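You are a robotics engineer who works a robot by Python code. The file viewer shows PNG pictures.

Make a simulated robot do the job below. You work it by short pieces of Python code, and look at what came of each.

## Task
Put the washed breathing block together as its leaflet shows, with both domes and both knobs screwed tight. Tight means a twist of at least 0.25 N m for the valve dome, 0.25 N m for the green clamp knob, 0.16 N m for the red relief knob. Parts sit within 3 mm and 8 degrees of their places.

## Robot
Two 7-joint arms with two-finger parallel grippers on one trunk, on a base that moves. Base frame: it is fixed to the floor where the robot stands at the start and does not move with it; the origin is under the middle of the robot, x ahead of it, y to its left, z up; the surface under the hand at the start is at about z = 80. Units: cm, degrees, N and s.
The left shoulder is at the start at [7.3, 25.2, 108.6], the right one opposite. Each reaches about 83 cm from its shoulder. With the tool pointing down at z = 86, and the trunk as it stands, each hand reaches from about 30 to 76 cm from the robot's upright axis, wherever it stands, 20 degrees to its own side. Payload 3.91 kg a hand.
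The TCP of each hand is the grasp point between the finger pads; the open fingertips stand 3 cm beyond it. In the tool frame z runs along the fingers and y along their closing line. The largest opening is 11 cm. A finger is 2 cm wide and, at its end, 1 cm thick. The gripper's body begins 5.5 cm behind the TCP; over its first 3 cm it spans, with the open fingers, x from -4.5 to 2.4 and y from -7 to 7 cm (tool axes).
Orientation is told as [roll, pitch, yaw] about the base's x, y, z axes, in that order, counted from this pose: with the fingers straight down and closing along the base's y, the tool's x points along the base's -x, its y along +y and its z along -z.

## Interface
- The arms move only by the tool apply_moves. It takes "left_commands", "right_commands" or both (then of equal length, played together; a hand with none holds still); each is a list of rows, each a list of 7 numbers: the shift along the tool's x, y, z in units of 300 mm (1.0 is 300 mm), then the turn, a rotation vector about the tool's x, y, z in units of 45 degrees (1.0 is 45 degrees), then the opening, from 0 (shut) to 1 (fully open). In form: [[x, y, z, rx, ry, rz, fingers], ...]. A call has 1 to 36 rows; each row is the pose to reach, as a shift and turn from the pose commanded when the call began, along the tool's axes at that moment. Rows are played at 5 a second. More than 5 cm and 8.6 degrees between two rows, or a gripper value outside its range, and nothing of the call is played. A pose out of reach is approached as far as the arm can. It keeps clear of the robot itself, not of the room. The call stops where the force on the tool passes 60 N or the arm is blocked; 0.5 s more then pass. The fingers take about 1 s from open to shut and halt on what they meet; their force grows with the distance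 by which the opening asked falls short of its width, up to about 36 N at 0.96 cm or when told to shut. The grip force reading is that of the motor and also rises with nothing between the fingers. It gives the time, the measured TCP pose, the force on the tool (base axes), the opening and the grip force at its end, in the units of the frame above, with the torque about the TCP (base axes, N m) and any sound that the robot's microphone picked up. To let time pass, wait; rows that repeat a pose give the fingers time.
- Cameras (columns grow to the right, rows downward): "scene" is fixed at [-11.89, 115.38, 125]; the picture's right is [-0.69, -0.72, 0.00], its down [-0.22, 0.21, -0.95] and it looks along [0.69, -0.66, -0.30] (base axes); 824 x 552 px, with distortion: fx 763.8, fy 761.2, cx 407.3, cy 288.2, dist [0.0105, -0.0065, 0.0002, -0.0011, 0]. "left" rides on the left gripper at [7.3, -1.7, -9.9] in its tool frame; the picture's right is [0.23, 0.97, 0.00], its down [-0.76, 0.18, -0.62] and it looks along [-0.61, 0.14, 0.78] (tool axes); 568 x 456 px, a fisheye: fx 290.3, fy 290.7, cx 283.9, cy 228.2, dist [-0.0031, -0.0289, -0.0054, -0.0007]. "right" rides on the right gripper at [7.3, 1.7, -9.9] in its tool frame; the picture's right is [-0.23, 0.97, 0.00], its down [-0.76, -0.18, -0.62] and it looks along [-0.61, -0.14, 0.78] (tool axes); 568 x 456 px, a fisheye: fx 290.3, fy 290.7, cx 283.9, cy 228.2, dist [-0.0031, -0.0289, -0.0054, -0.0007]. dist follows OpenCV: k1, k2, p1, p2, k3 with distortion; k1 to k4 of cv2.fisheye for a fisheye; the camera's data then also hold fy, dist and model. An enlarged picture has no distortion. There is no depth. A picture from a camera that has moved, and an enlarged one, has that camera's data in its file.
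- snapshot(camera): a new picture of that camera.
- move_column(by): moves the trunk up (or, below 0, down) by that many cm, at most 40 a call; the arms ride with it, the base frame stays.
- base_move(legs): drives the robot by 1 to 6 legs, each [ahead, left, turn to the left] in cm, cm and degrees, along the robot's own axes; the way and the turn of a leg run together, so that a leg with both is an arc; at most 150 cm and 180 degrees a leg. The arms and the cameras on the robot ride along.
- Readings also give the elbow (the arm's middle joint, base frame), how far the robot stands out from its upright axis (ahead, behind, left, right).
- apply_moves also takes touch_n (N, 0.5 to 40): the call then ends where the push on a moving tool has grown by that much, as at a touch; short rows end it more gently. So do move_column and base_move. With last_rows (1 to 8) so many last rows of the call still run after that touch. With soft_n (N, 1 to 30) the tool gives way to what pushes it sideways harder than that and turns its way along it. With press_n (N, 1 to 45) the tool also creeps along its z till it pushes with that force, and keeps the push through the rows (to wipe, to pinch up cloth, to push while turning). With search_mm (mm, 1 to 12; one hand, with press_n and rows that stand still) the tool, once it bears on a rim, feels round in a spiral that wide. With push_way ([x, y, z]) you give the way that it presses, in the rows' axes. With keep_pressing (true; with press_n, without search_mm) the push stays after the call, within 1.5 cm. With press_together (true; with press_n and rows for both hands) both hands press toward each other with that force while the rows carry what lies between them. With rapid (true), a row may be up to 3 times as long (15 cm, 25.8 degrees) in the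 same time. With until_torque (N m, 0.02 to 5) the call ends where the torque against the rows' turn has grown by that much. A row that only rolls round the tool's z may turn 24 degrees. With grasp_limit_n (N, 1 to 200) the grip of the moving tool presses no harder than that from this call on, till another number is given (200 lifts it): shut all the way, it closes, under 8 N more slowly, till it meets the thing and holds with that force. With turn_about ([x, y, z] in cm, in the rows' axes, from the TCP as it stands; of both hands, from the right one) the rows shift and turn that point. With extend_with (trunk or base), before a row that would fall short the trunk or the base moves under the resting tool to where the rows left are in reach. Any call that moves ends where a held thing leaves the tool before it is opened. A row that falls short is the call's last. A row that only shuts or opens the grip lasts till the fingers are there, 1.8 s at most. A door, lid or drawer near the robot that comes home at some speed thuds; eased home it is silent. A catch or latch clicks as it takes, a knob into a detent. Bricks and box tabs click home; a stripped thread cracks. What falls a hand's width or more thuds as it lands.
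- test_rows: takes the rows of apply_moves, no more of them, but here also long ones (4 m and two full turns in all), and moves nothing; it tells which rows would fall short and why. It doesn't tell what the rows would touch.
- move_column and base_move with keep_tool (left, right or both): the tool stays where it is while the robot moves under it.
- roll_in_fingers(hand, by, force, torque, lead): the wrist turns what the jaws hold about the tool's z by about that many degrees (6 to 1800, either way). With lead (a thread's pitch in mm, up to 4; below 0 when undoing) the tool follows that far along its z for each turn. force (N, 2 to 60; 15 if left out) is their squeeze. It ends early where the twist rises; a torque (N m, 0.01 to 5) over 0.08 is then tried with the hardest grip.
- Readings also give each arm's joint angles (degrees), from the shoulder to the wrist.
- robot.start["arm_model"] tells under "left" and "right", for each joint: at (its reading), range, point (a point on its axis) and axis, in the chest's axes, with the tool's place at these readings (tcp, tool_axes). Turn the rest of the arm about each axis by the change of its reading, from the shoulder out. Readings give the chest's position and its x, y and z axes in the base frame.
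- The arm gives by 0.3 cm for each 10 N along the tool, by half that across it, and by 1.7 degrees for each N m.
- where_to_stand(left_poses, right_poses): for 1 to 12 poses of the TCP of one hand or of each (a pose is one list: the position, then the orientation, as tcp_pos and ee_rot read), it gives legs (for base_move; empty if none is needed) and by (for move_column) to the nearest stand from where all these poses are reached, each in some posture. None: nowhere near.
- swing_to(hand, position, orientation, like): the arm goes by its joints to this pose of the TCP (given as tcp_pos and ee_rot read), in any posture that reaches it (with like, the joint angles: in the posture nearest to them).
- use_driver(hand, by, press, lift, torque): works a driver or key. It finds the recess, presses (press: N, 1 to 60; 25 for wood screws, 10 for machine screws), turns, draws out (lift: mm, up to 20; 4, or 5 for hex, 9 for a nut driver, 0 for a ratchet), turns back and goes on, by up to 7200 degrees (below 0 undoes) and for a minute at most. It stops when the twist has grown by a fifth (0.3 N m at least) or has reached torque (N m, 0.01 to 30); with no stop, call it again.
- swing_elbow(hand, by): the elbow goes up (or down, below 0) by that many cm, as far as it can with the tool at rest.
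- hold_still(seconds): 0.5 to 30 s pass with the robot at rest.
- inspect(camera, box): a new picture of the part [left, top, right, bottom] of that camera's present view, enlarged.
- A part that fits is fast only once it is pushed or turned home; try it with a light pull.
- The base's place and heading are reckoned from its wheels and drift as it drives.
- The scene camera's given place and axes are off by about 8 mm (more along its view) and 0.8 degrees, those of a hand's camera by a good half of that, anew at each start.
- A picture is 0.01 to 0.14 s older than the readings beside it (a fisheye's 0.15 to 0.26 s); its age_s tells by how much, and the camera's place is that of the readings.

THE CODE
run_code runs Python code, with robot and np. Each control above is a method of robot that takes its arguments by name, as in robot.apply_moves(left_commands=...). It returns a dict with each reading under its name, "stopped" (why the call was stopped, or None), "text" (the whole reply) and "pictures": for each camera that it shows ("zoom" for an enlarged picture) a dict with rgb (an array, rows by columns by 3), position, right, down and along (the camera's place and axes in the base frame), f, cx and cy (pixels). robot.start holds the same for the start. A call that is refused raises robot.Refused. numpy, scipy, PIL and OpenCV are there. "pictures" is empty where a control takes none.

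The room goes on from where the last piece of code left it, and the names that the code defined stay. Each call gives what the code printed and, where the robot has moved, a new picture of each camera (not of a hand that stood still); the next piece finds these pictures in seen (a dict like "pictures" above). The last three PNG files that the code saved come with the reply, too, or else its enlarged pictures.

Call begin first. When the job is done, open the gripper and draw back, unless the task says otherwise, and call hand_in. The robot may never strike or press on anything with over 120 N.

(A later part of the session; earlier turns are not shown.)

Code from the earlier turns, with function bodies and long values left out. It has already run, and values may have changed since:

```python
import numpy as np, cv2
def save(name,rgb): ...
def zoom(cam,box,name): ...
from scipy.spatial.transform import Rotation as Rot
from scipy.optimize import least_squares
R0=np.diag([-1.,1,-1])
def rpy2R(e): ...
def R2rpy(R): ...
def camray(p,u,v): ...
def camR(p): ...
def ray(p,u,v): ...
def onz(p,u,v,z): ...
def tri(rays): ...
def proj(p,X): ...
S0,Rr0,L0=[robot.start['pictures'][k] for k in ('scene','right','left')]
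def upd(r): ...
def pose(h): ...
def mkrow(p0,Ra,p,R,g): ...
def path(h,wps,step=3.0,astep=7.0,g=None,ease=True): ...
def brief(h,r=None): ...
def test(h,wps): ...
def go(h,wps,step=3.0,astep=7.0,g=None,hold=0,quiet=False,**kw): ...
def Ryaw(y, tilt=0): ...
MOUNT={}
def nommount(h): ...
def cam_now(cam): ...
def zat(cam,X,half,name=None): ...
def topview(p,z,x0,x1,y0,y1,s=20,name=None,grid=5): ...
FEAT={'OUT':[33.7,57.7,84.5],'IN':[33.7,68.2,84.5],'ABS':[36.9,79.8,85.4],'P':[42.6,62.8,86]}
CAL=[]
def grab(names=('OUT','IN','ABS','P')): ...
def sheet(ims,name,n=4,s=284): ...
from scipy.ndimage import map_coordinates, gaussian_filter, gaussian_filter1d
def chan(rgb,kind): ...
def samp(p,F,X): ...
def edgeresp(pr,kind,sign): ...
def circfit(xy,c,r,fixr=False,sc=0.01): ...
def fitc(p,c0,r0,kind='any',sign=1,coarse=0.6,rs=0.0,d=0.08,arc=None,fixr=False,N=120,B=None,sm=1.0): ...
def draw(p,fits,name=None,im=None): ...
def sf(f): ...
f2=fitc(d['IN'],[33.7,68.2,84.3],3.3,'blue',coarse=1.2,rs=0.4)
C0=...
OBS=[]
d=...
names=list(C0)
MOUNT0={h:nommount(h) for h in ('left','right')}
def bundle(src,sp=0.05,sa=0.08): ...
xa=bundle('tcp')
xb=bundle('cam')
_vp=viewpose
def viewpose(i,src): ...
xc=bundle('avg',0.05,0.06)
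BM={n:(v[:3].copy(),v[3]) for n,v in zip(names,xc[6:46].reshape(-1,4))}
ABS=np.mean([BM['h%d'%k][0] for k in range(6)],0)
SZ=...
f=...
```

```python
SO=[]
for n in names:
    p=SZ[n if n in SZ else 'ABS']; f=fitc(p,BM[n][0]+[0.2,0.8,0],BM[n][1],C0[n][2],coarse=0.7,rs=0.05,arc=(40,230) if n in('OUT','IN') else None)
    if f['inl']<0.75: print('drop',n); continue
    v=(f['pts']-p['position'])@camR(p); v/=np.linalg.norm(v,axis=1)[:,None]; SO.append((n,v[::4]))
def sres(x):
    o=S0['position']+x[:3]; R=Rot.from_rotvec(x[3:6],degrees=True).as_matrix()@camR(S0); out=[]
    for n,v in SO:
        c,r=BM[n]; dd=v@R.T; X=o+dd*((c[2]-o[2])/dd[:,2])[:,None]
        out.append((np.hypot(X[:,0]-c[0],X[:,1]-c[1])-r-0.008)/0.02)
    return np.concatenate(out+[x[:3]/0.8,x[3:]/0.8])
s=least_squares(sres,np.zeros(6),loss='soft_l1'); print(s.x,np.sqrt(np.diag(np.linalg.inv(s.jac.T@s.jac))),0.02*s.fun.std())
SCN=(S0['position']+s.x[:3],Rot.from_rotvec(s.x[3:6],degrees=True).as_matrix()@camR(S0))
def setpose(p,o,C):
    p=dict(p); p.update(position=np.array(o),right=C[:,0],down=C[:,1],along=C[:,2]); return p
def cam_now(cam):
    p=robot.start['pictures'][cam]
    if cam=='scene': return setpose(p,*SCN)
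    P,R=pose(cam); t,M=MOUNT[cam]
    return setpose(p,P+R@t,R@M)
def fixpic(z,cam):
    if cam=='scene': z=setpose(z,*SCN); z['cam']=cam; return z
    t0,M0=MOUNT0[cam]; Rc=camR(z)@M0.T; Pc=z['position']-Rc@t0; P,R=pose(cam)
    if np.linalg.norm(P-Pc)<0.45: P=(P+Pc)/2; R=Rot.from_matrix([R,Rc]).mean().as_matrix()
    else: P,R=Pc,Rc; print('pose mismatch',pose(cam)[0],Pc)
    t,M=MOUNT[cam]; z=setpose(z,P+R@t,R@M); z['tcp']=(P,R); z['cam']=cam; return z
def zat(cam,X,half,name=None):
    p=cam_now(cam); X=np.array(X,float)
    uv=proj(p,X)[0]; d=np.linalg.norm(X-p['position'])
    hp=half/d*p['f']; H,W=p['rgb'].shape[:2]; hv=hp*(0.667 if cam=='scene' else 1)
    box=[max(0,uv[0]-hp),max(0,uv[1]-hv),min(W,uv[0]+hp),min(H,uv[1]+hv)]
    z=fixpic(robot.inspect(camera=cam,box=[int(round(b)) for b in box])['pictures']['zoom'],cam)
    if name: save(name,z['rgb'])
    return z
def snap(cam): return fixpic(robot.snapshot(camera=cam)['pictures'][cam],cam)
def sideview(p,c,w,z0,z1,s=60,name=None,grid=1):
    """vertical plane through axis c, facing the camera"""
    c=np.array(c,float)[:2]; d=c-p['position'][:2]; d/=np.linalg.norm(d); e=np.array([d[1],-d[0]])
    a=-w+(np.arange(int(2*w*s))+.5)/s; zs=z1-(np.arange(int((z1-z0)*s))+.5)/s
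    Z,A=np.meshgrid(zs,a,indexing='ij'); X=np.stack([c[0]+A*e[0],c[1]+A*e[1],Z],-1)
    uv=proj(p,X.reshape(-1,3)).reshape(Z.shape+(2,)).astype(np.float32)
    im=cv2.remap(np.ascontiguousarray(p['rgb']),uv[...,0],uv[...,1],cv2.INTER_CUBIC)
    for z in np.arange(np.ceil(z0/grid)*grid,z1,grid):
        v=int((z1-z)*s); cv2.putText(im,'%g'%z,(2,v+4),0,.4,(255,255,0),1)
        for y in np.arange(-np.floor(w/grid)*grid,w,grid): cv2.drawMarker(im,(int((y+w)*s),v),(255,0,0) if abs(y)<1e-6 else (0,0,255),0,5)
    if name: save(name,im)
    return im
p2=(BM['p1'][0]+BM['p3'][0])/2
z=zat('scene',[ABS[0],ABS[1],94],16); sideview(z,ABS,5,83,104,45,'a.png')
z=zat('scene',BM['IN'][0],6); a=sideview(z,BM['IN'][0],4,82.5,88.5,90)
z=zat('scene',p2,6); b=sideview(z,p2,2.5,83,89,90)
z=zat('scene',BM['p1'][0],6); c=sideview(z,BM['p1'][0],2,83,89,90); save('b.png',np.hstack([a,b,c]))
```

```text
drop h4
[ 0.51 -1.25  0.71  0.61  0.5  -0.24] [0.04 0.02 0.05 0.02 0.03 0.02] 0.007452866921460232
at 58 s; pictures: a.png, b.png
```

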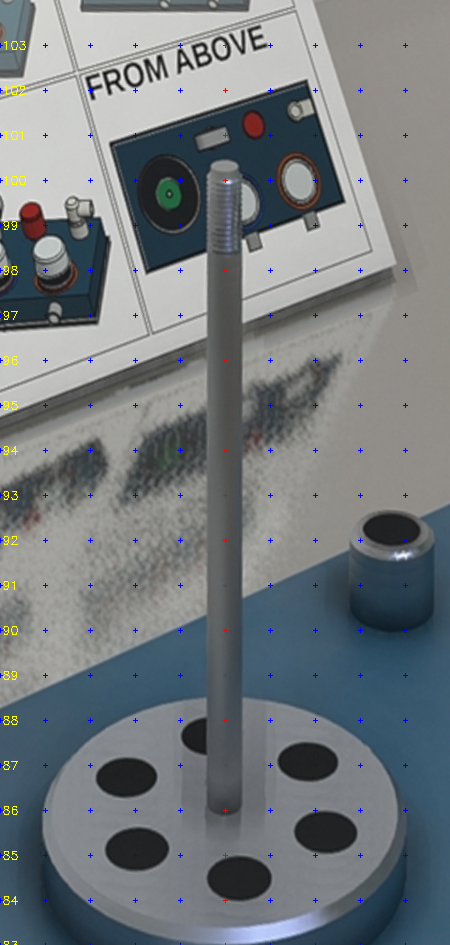

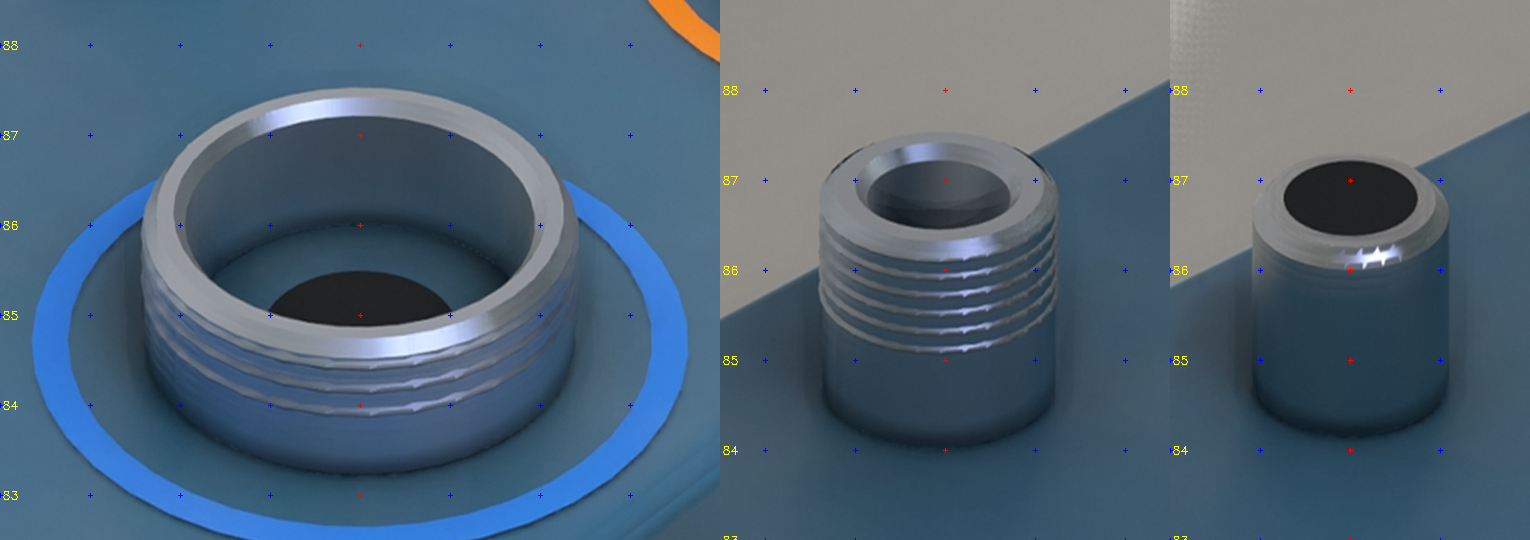

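```python
def calpic(i,n):
    P,R=viewpose(i,'avg'); E=xc[46:].reshape(-1,6)[i]; R=Rot.from_rotvec(E[3:],degrees=True).as_matrix()@R; P=P+E[:3]
    t,M=MOUNT['left']; return setpose(CAL[i][n],P+R@t,R@M)
ims=[]
for i in (0,1,2,3,5,9,16):
    p=calpic(i,'P'); f=fitc(p,[42.26,62.7,86.8],0.8,'any',coarse=0.25,rs=0.04); f2=fitc(p,[42.26,62.7,86.8],1.31,'red',coarse=0.25,rs=0.03); print(i,sf(f),'|',sf(f2))
    ims.append(topview(p,86.95,40.2,44.2,60.7,64.7,70,grid=1))
sheet(ims,'a.png',n=4,s=280)
T1=zat('scene',[46,14,82],15,'b.png');T2=zat('scene',[62,0,83],16,'c.png')
```

```text
0 c [42.284, 62.708, 86.8] r 0.783 inl 1.00 rms 0.005 | c [42.282, 62.701, 86.8] r 1.356 inl 0.63 rms 0.008
1 c [42.28, 62.69, 86.8] r 0.783 inl 1.00 rms 0.006 | c [42.292, 62.695, 86.8] r 1.343 inl 0.68 rms 0.010
2 c [42.275, 62.69, 86.8] r 0.780 inl 1.00 rms 0.007 | c [42.282, 62.717, 86.8] r 1.352 inl 0.55 rms 0.012
3 c [42.269, 62.698, 86.8] r 0.776 inl 1.00 rms 0.007 | c [42.281, 62.746, 86.8] r 1.366 inl 0.63 rms 0.010
5 c [42.286, 62.707, 86.8] r 0.776 inl 1.00 rms 0.006 | c [42.283, 62.702, 86.8] r 1.359 inl 0.72 rms 0.010
9 c [42.403, 62.684, 86.8] r 0.858 inl 0.52 rms 0.011 | c [42.308, 62.708, 86.8] r 1.339 inl 0.46 rms 0.010
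16 c [42.285, 62.711, 86.8] r 0.787 inl 0.88 rms 0.007 | c [42.284, 62.7, 86.8] r 1.355 inl 0.66 rms 0.009
at 58 s; pictures: a.png, b.png, c.png
```

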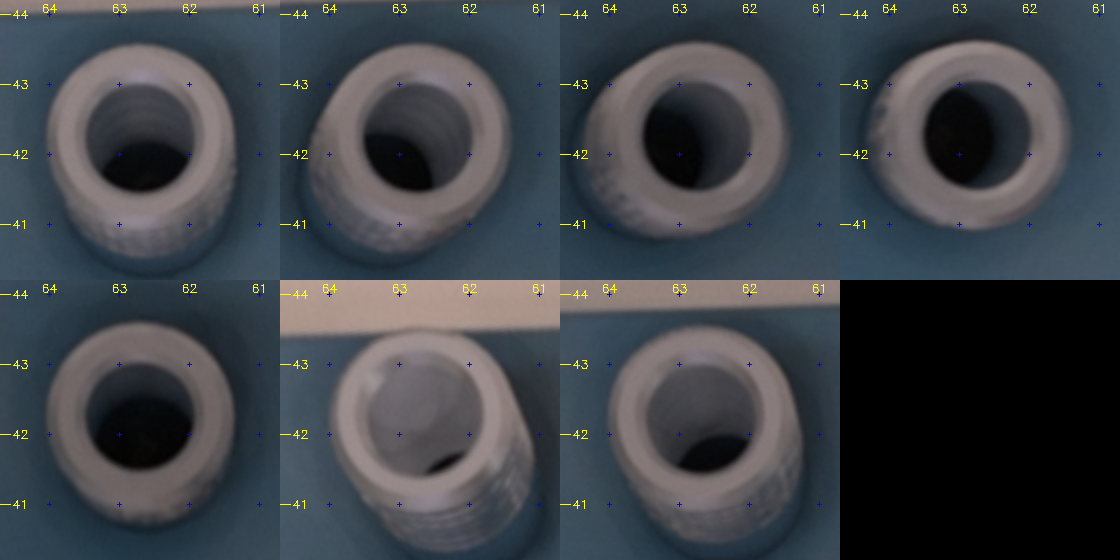

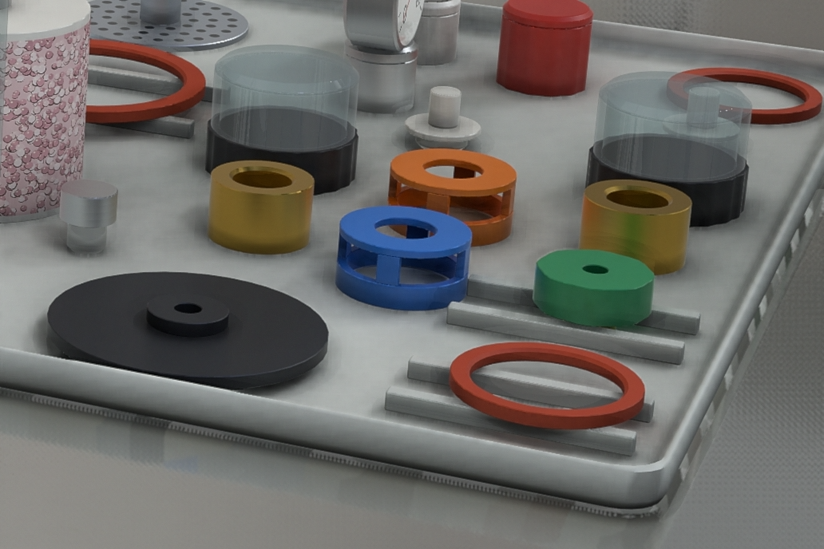

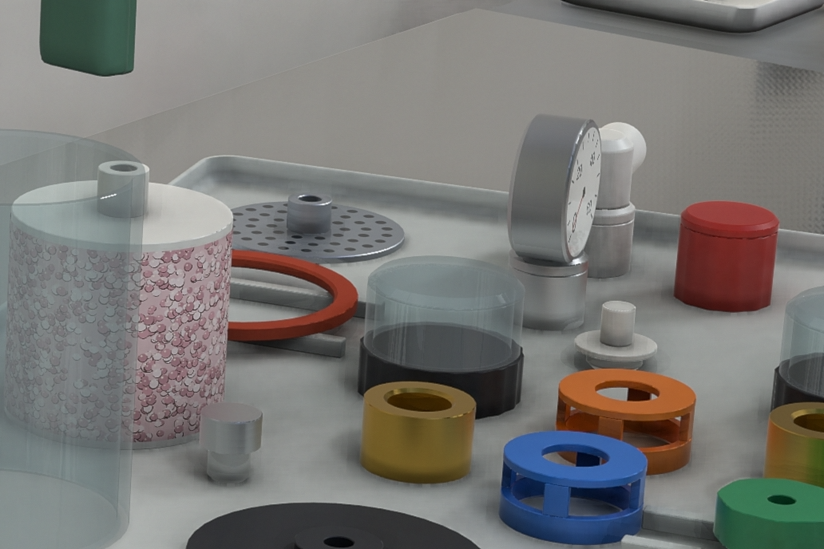

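```python
BM['p2']=(np.array([42.28,62.70,86.8]),0.782)
PT={'ringA':[39,18.1,81.9],'green':[41.6,10.5,83],'lid':[50.5,22,82],'blue':[48.2,11.9,83],'orange':[50.3,5.2,83],'seatA':[54.4,11,83],'seatB':[44,3.3,83],'poppet':[58.5,16.7,82.5],'tube':[61,24.5,86],'cart':[65,14.6,86],'domeA':[58.2,4.2,83],'domeB':[46.3,-3.3,83],'discA':[55.3,-2.8,82],'discB':[48,-10,82],'ringB':[49.3,-16.2,81],'red':[56.2,-12.3,84],'gauge':[60,-5.5,85],'elbow':[62.3,-12.6,85],'ringL':[68.3,2.5,82],'sieve':[72.5,-8,81.5]}
def settle(t=0.6): return upd(robot.hold_still(seconds=t))
def visible(cam,X):
    uv=proj(cam_now(cam),X)[0]; return 30<uv[0]<538 and 25<uv[1]<275
SV={n:[] for n in PT}
for P,R in [([46,26,103],Ryaw(-10)),([53,21,103],Ryaw(-30))]:
    print(test('left',[(P,R)]))
    r=go('left',(P,R)); settle(); print(r['left_joint angles'],r['left_elbow'])
    for n,X in PT.items():
        if visible('left',X): SV[n].append(zat('left',X,7 if n in('tube','cart','lid','ringL') else 4.5))
SS={n:zat('scene',X,10) for n,X in PT.items()}
print({n:len(v) for n,v in SV.items()})
sheet([z['rgb'] for n in PT for z in SV[n]],'a.png',n=8,s=180)
```

```text
every row is in reach
left pos [ 46.33  26.06 102.9 ] rot [ 0.1  0.5 -9.9] F [-0.4  0.8  0.2] T [-0.02, 0.02, -0.03] w 11.0 gf 0.1 stop None
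[-23.5, 137.5, 41.7, 111.2, 115.2, -66.6, 40.0] [25.95, 46.48, 133.35]
every row is in reach
left pos [ 52.8   21.11 103.1 ] rot [  0.    0.  -29.9] F [-0.1 -0.6  0.2] T [0.0, -0.03, -0.01] w 11.0 gf 0.0 stop None
[-40.3, 144.5, 59.7, 94.6, 111.0, -75.2, 20.6] [31.46, 42.5, 128.83]
{'ringA': 1, 'green': 2, 'lid': 2, 'blue': 2, 'orange': 2, 'seatA': 2, 'seatB': 2, 'poppet': 2, 'tube': 2, 'cart': 2, 'domeA': 2, 'domeB': 2, 'discA': 2, 'discB': 2, 'ringB': 1, 'red': 2, 'gauge': 2, 'elbow': 2, 'ringL': 2, 'sieve': 2}
at 63 s; pictures: scene, left, a.png
```

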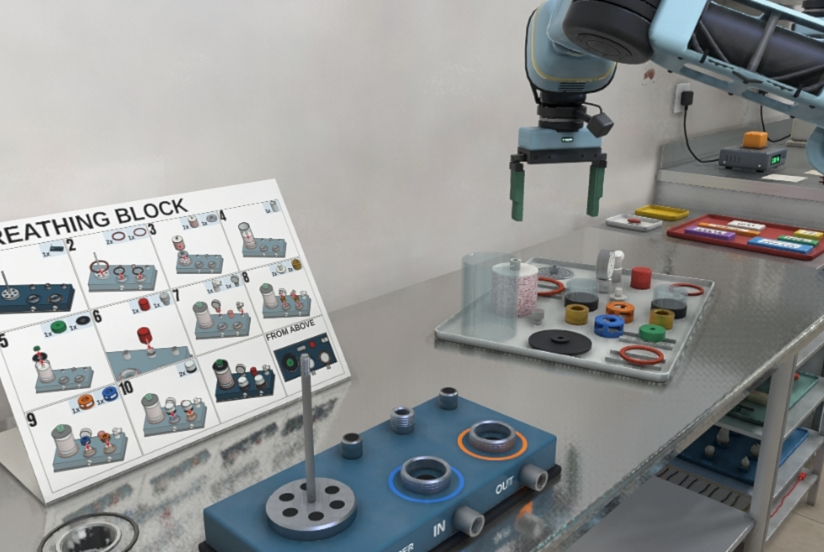

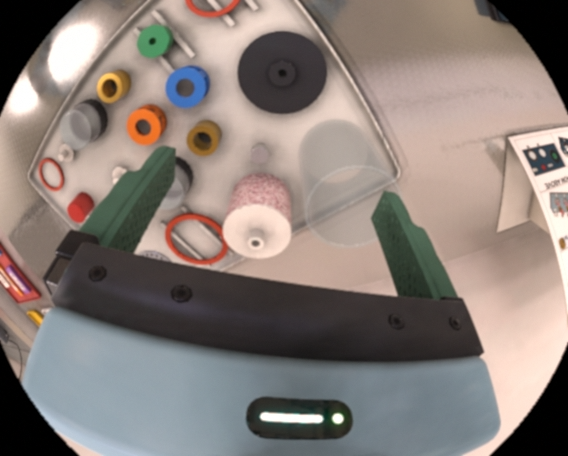

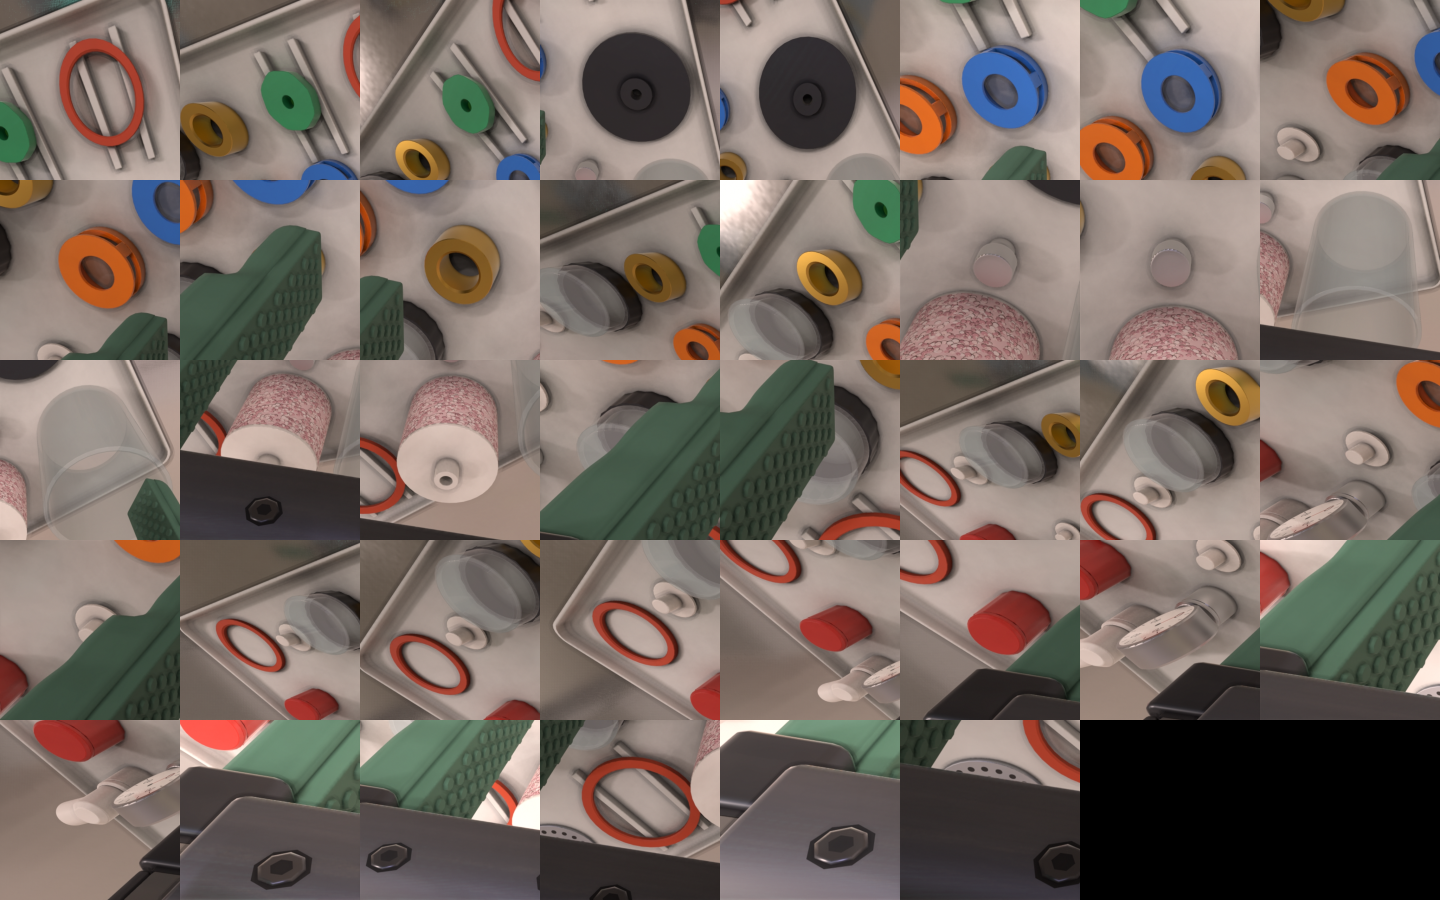

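```python
def cray(p,f):
    d=f['c']-p['position']; return p['position'],d/np.linalg.norm(d)
def tri_circle(pics,c,r,kind,sign=1,coarse=1.0,rs=0.2,arcs=None,it=2):
    for k in range(it):
        fs=[fitc(p,c,r,kind,sign,coarse=coarse if k==0 else 0.3,rs=rs if k==0 else 0.05,arc=None if arcs is None else arcs[i]) for i,p in enumerate(pics)]
        c,e=tri([cray(p,f) for p,f in zip(pics,fs)]); r=fs[0]['r']*(pics[0]['position'][2]-c[2])/(pics[0]['position'][2]-fs[0]['c'][2])
    return c,r,e,fs
out=[]
for n,k,c,r,kind,sg in [('blue',1,[48.2,11.9,83],2.25,'bright',1),('orange',1,[50.3,5.2,83],2.25,'bright',1),('green',1,[41.6,10.5,83],0.42,'dark',1),('lid',1,[50.5,22,82],0.42,'dark',1),('cart',1,[65.3,14.6,89.7],0.42,'dark',1),('ringA',0,[39,18.1,81.8],3.0,'red',1)]:
    p=SV[n][k]; out.append(topview(p,c[2],c[0]-5,c[0]+5,c[1]-5,c[1]+5,35,grid=1)); out.append(topview(SS[n],c[2],c[0]-5,c[0]+5,c[1]-5,c[1]+5,35,grid=1))
sheet(out,'a.png',n=4,s=350)
```

```text
at 63 s; pictures: a.png
```

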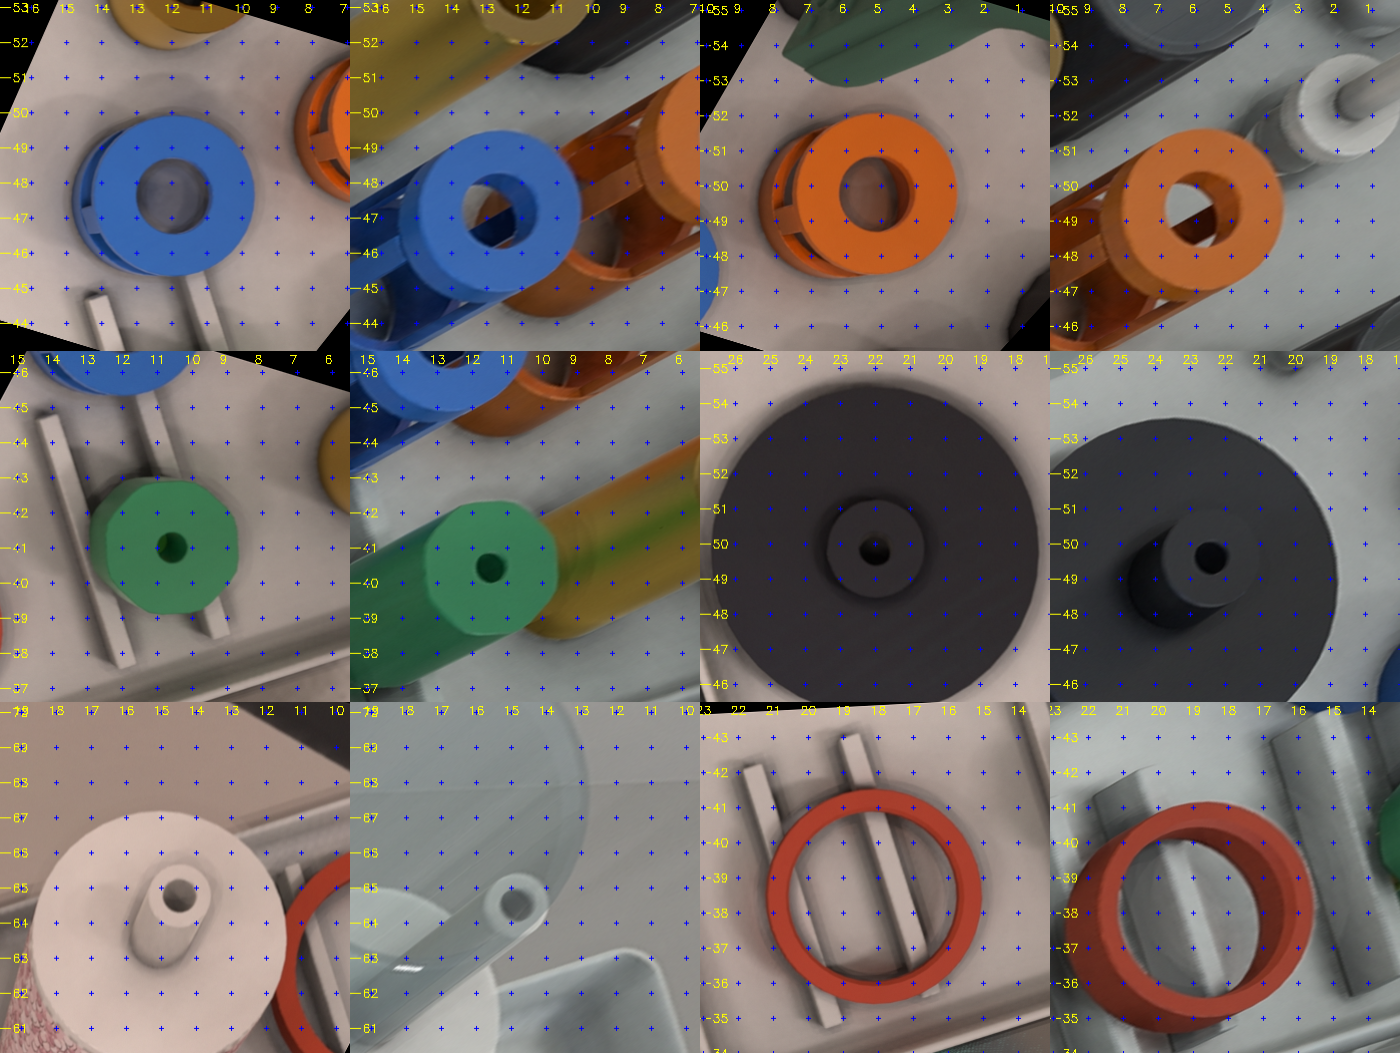

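```python
def rto(p,X):
    d=np.array(X,float)-p['position']; return p['position'],d/np.linalg.norm(d)
TOP={}
for n,k,z,a,b in [('blue',1,83,(47.63,11.95),(47.2,12.67)),('orange',1,83,(49.75,5.03),(49.3,5.7)),('green',1,83,(41.0,10.58),(40.43,11.47)),('lid',1,82,(49.8,22.0),(49.6,22.42)),('cart',1,89.7,(64.8,14.5),(64.55,14.85)),('ringA',0,81.8,(38.48,18.1),(38.35,18.65))]:
    X,e=tri([rto(SV[n][k],[*a,z]),rto(SS[n],[*b,z])]); TOP[n]=X; print(n,X,np.round(e,3))
out=[]
for n,k,c in [('seatA',1,[53.8,11,82.6]),('seatB',1,[43.5,3.3,82.6]),('poppet',1,[58,16.7,82.5]),('red',1,[55.7,-12.3,84.2]),('discA',0,[54.8,-2.9,82.6]),('discB',1,[47.5,-10,82.6]),('ringL',1,[67.8,2.5,81.6]),('tube',1,[60.5,24,91])]:
    p=SV[n][k]; out.append(topview(p,c[2],c[0]-5,c[0]+5,c[1]-5,c[1]+5,35,grid=1)); out.append(topview(SS[n],c[2],c[0]-5,c[0]+5,c[1]-5,c[1]+5,35,grid=1))
sheet(out,'a.png',n=4,s=350)
```

```text
blue [47.67 11.83 82.65] [0.02 0.02]
orange [49.8   4.81 82.65] [0. 0.]
green [40.95 10.41 82.57] [0.02 0.02]
lid [49.85 22.   81.81] [0.03 0.03]
cart [64.89 14.44 89.56] [0.02 0.02]
ringA [38.55 18.09 81.57] [0.08 0.08]
at 63 s; pictures: a.png
```

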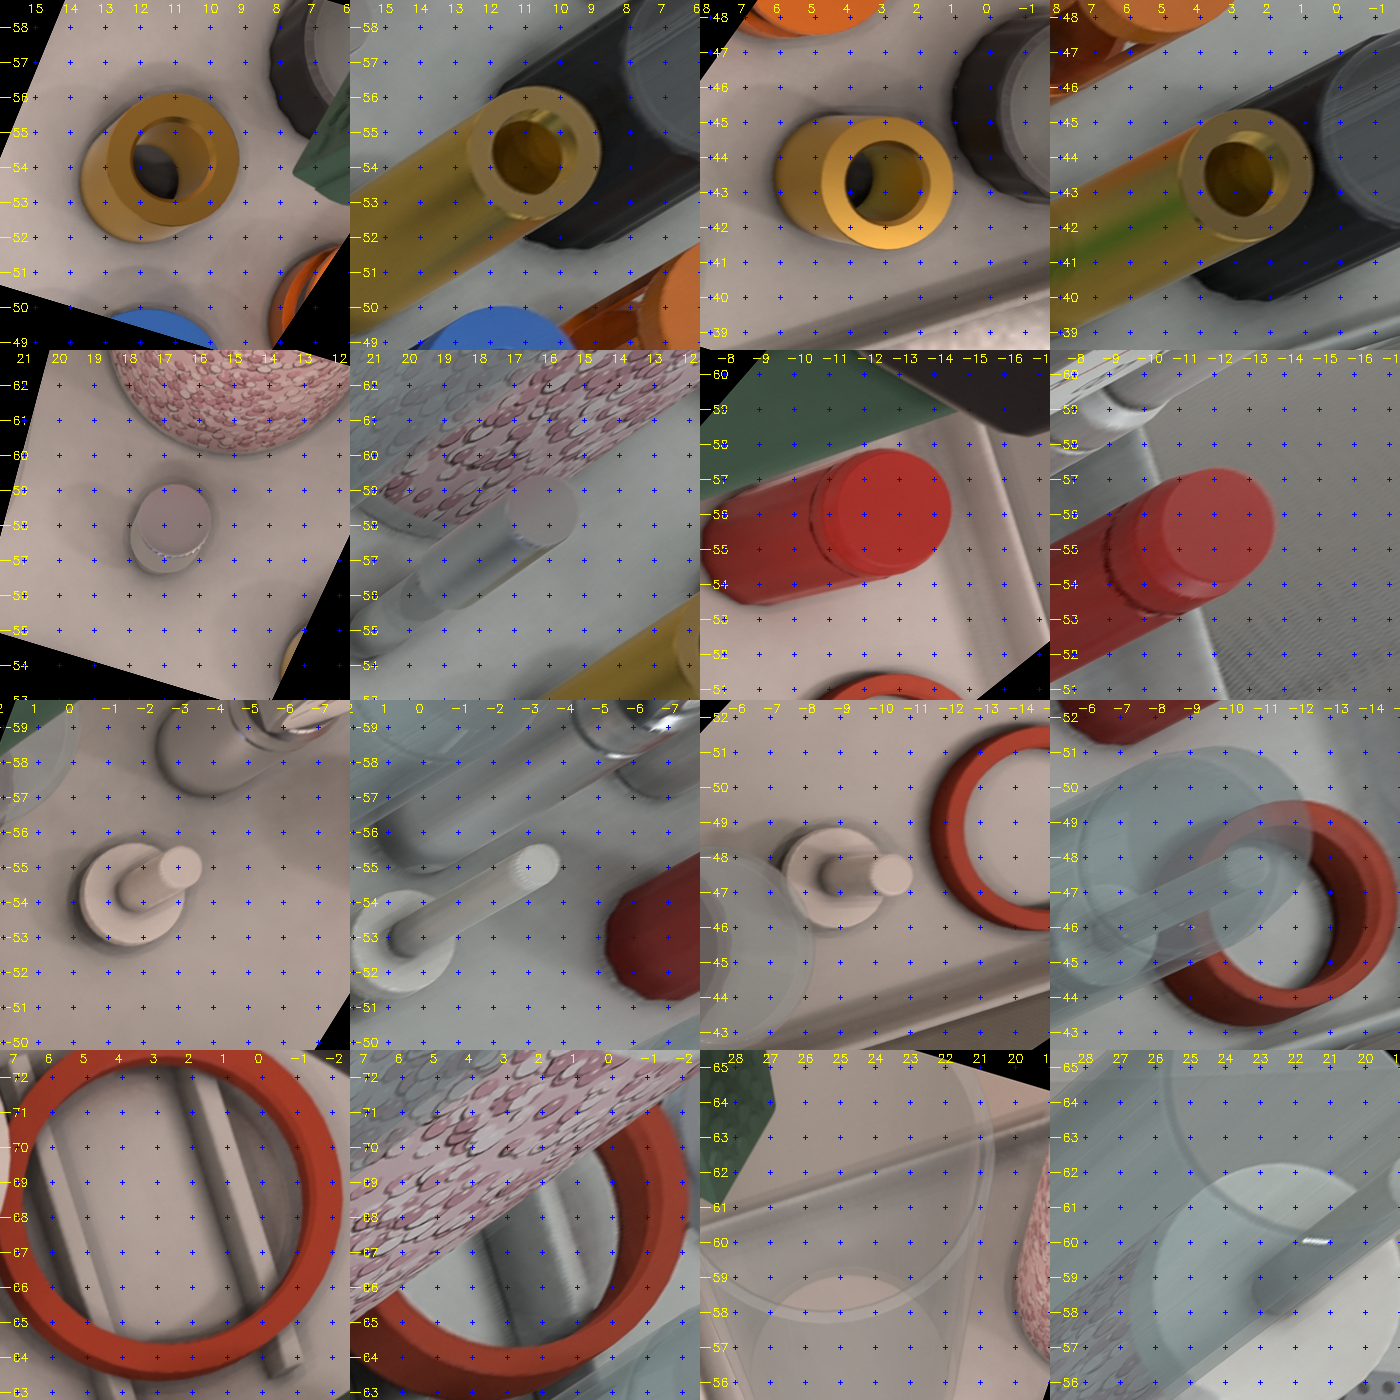

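```python
for n,k,z,a,b in [('seatA',1,82.6,(54.22,11.07),(54.47,10.72)),('seatB',1,82.6,(43.25,2.83),(43.5,2.55)),('poppet',1,82.5,(58.15,16.72),(58.38,16.22)),('red',1,84.2,(56.15,-12.8),(55.7,-11.97)),('discA',0,82.6,(55.0,-3.03),(55.05,-3.25)),('discB',1,82.6,(47.5,-10.45),(47.68,-10.6))]:
    X,e=tri([rto(SV[n][k],[*a,z]),rto(SS[n],[*b,z])]); TOP[n]=X; print(n,X,np.round(e,3))
TOP.update(ringL=np.array([68.25,2.45,81.6]),ringB=np.array([49,-16.3,80.8]),tube=np.array([60.5,24.5,92]),domeA=np.array([57.7,4,85]),domeB=np.array([45.7,-3.5,85]),gauge=np.array([59.6,-5.7,88]),elbow=np.array([62,-12.8,87]),sieve=np.array([72,-8.2,82]))
a=[sideview(SS[n],TOP[n],w,79,86,55) for n,w in [('blue',3),('seatA',2.5),('poppet',1.8),('discA',2),('red',2.5)]]
b=[sideview(SS[n],TOP[n],w,79,86,55) for n,w in [('green',2.8),('ringA',3.8),('lid',5.2)]]
c=[sideview(SS[n],TOP[n],w,79,86,55) for n,w in [('domeA',3.5),('ringB',3.8),('sieve',4.5)]]
def vst(rows,name):
    rows=[np.hstack(r) for r in rows]; W=max(r.shape[1] for r in rows)
    save(name,np.vstack([np.pad(r,((0,0),(0,W-r.shape[1]),(0,0))) for r in rows]))
vst([a,b,c],'a.png')
zt=zat('scene',[62,20,86],14)
vst([[sideview(zt,TOP['tube'],5,78,94,45),sideview(zt,TOP['cart'],4.5,78,94,45),sideview(SS['gauge'],TOP['gauge'],3,78,94,45),sideview(SS['elbow'],TOP['elbow'],3,78,94,45)]],'b.png')
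```

```text
seatA [54.18 11.15 82.78] [0.01 0.01]
seatB [43.28  2.96 82.77] [0.02 0.02]
poppet [58.03 16.76 82.74] [0.03 0.03]
red [ 56.32 -13.24  83.81] [0.05 0.05]
discA [54.92 -2.95 82.71] [0.03 0.03]
discB [ 47.51 -10.28  82.73] [0.02 0.02]
at 63 s; pictures: a.png, b.png
```

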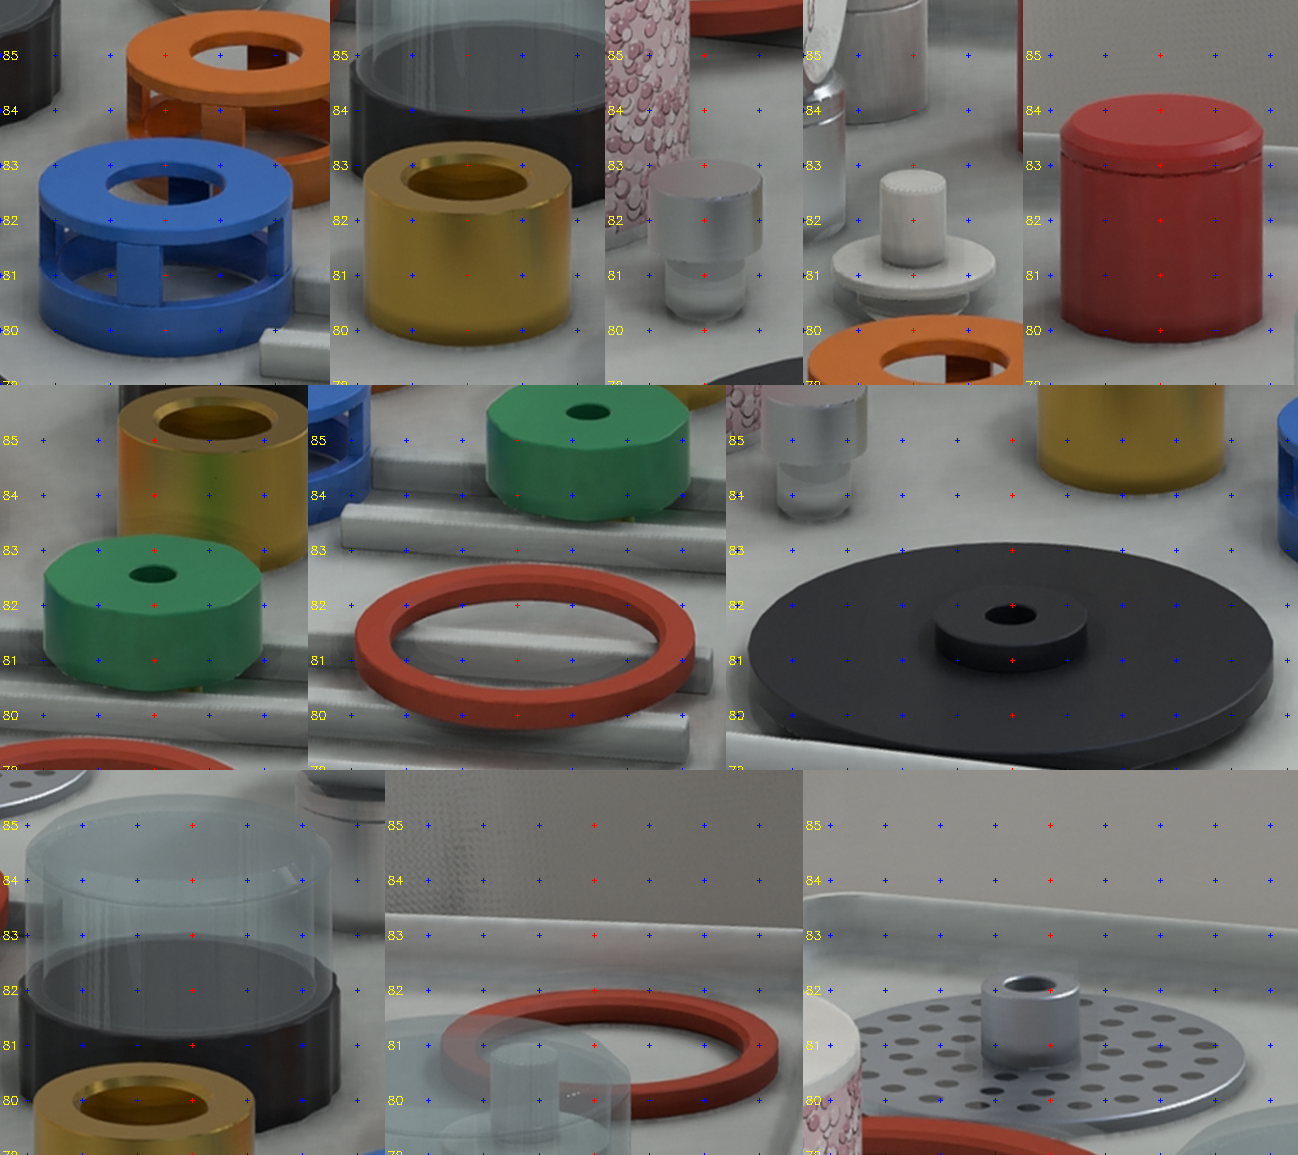

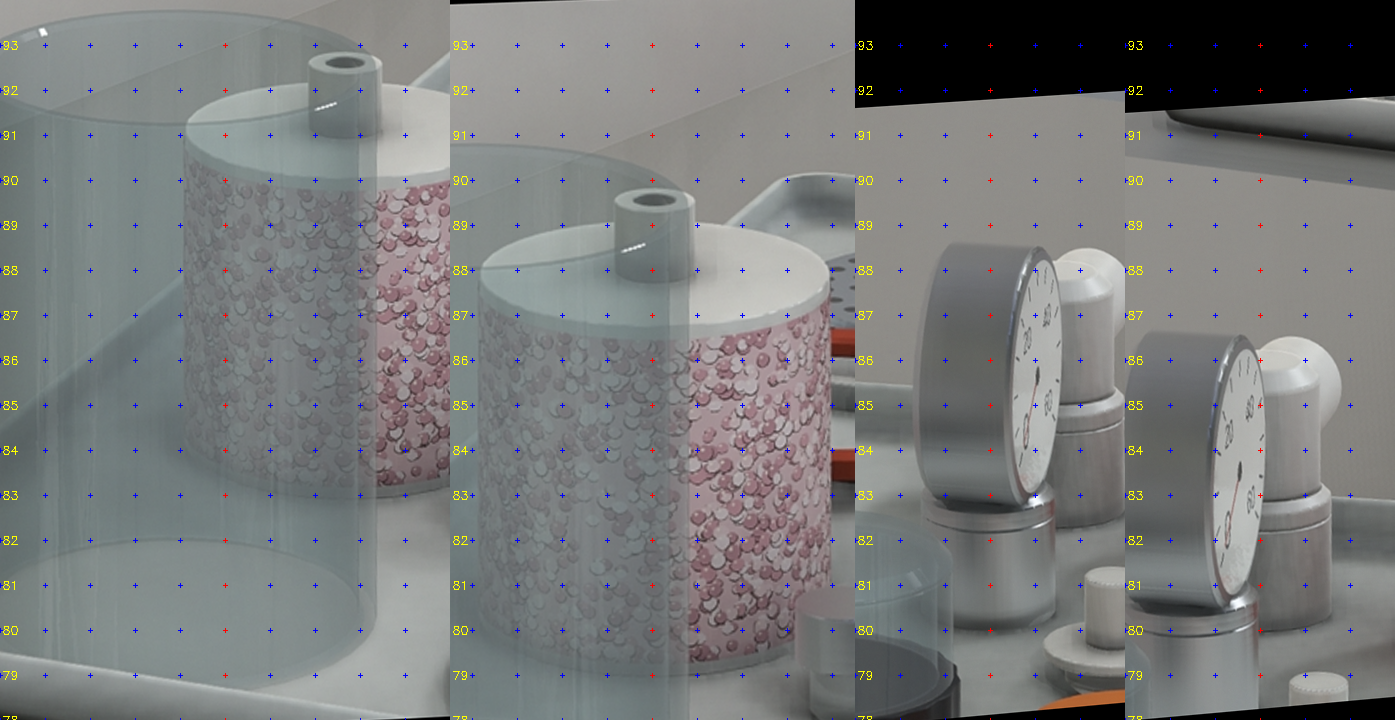

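```python
r=go('left',([40,42,110],R0),step=4)
print(r['left_joint angles'])
print(test('right',[([14,-52,112],Ryaw(90))]))
r=go('right',([14,-52,112],Ryaw(90)),step=4); settle(); print(r['right_joint angles'],r['stands out'])
zb=zat('right',[12,-20,20],48,'a.png')
topview(zb,0,-40,60,-70,50,7,'b.png',grid=10)
```

```text
left pos [ 39.95  41.9  109.88] rot [ 0.1 -0.1 -0.1] F [ 0.  -0.3 -0.5] T [-0.04, 0.02, 0.01] w 11.0 gf 0.1 stop None
[-12.8, 104.4, 51.0, 113.5, 106.0, -97.6, 34.6]
right hand would fall short: row 1 (row 1: joint 1, 6 at its end (1 is at the shoulder); short by 21.1 cm and 62.0 degrees; another posture of the arm reaches the last pose; with extend_with the robot looks for a place from which the rows are in reach)
right pos [ 32.1  -42.18 116.1 ] rot [-0.3  0.1 27.8] F [-0.3  0.5  0.1] T [0.01, -0.01, -0.03] w 11.02 gf 0.0 stop None
[163.6, 85.1, -106.3, 122.2, 112.6, -115.8, 13.8] [45.2, 28.0, 64.2, 64.9]
at 68 s; pictures: scene, right, left, a.png, b.png
```

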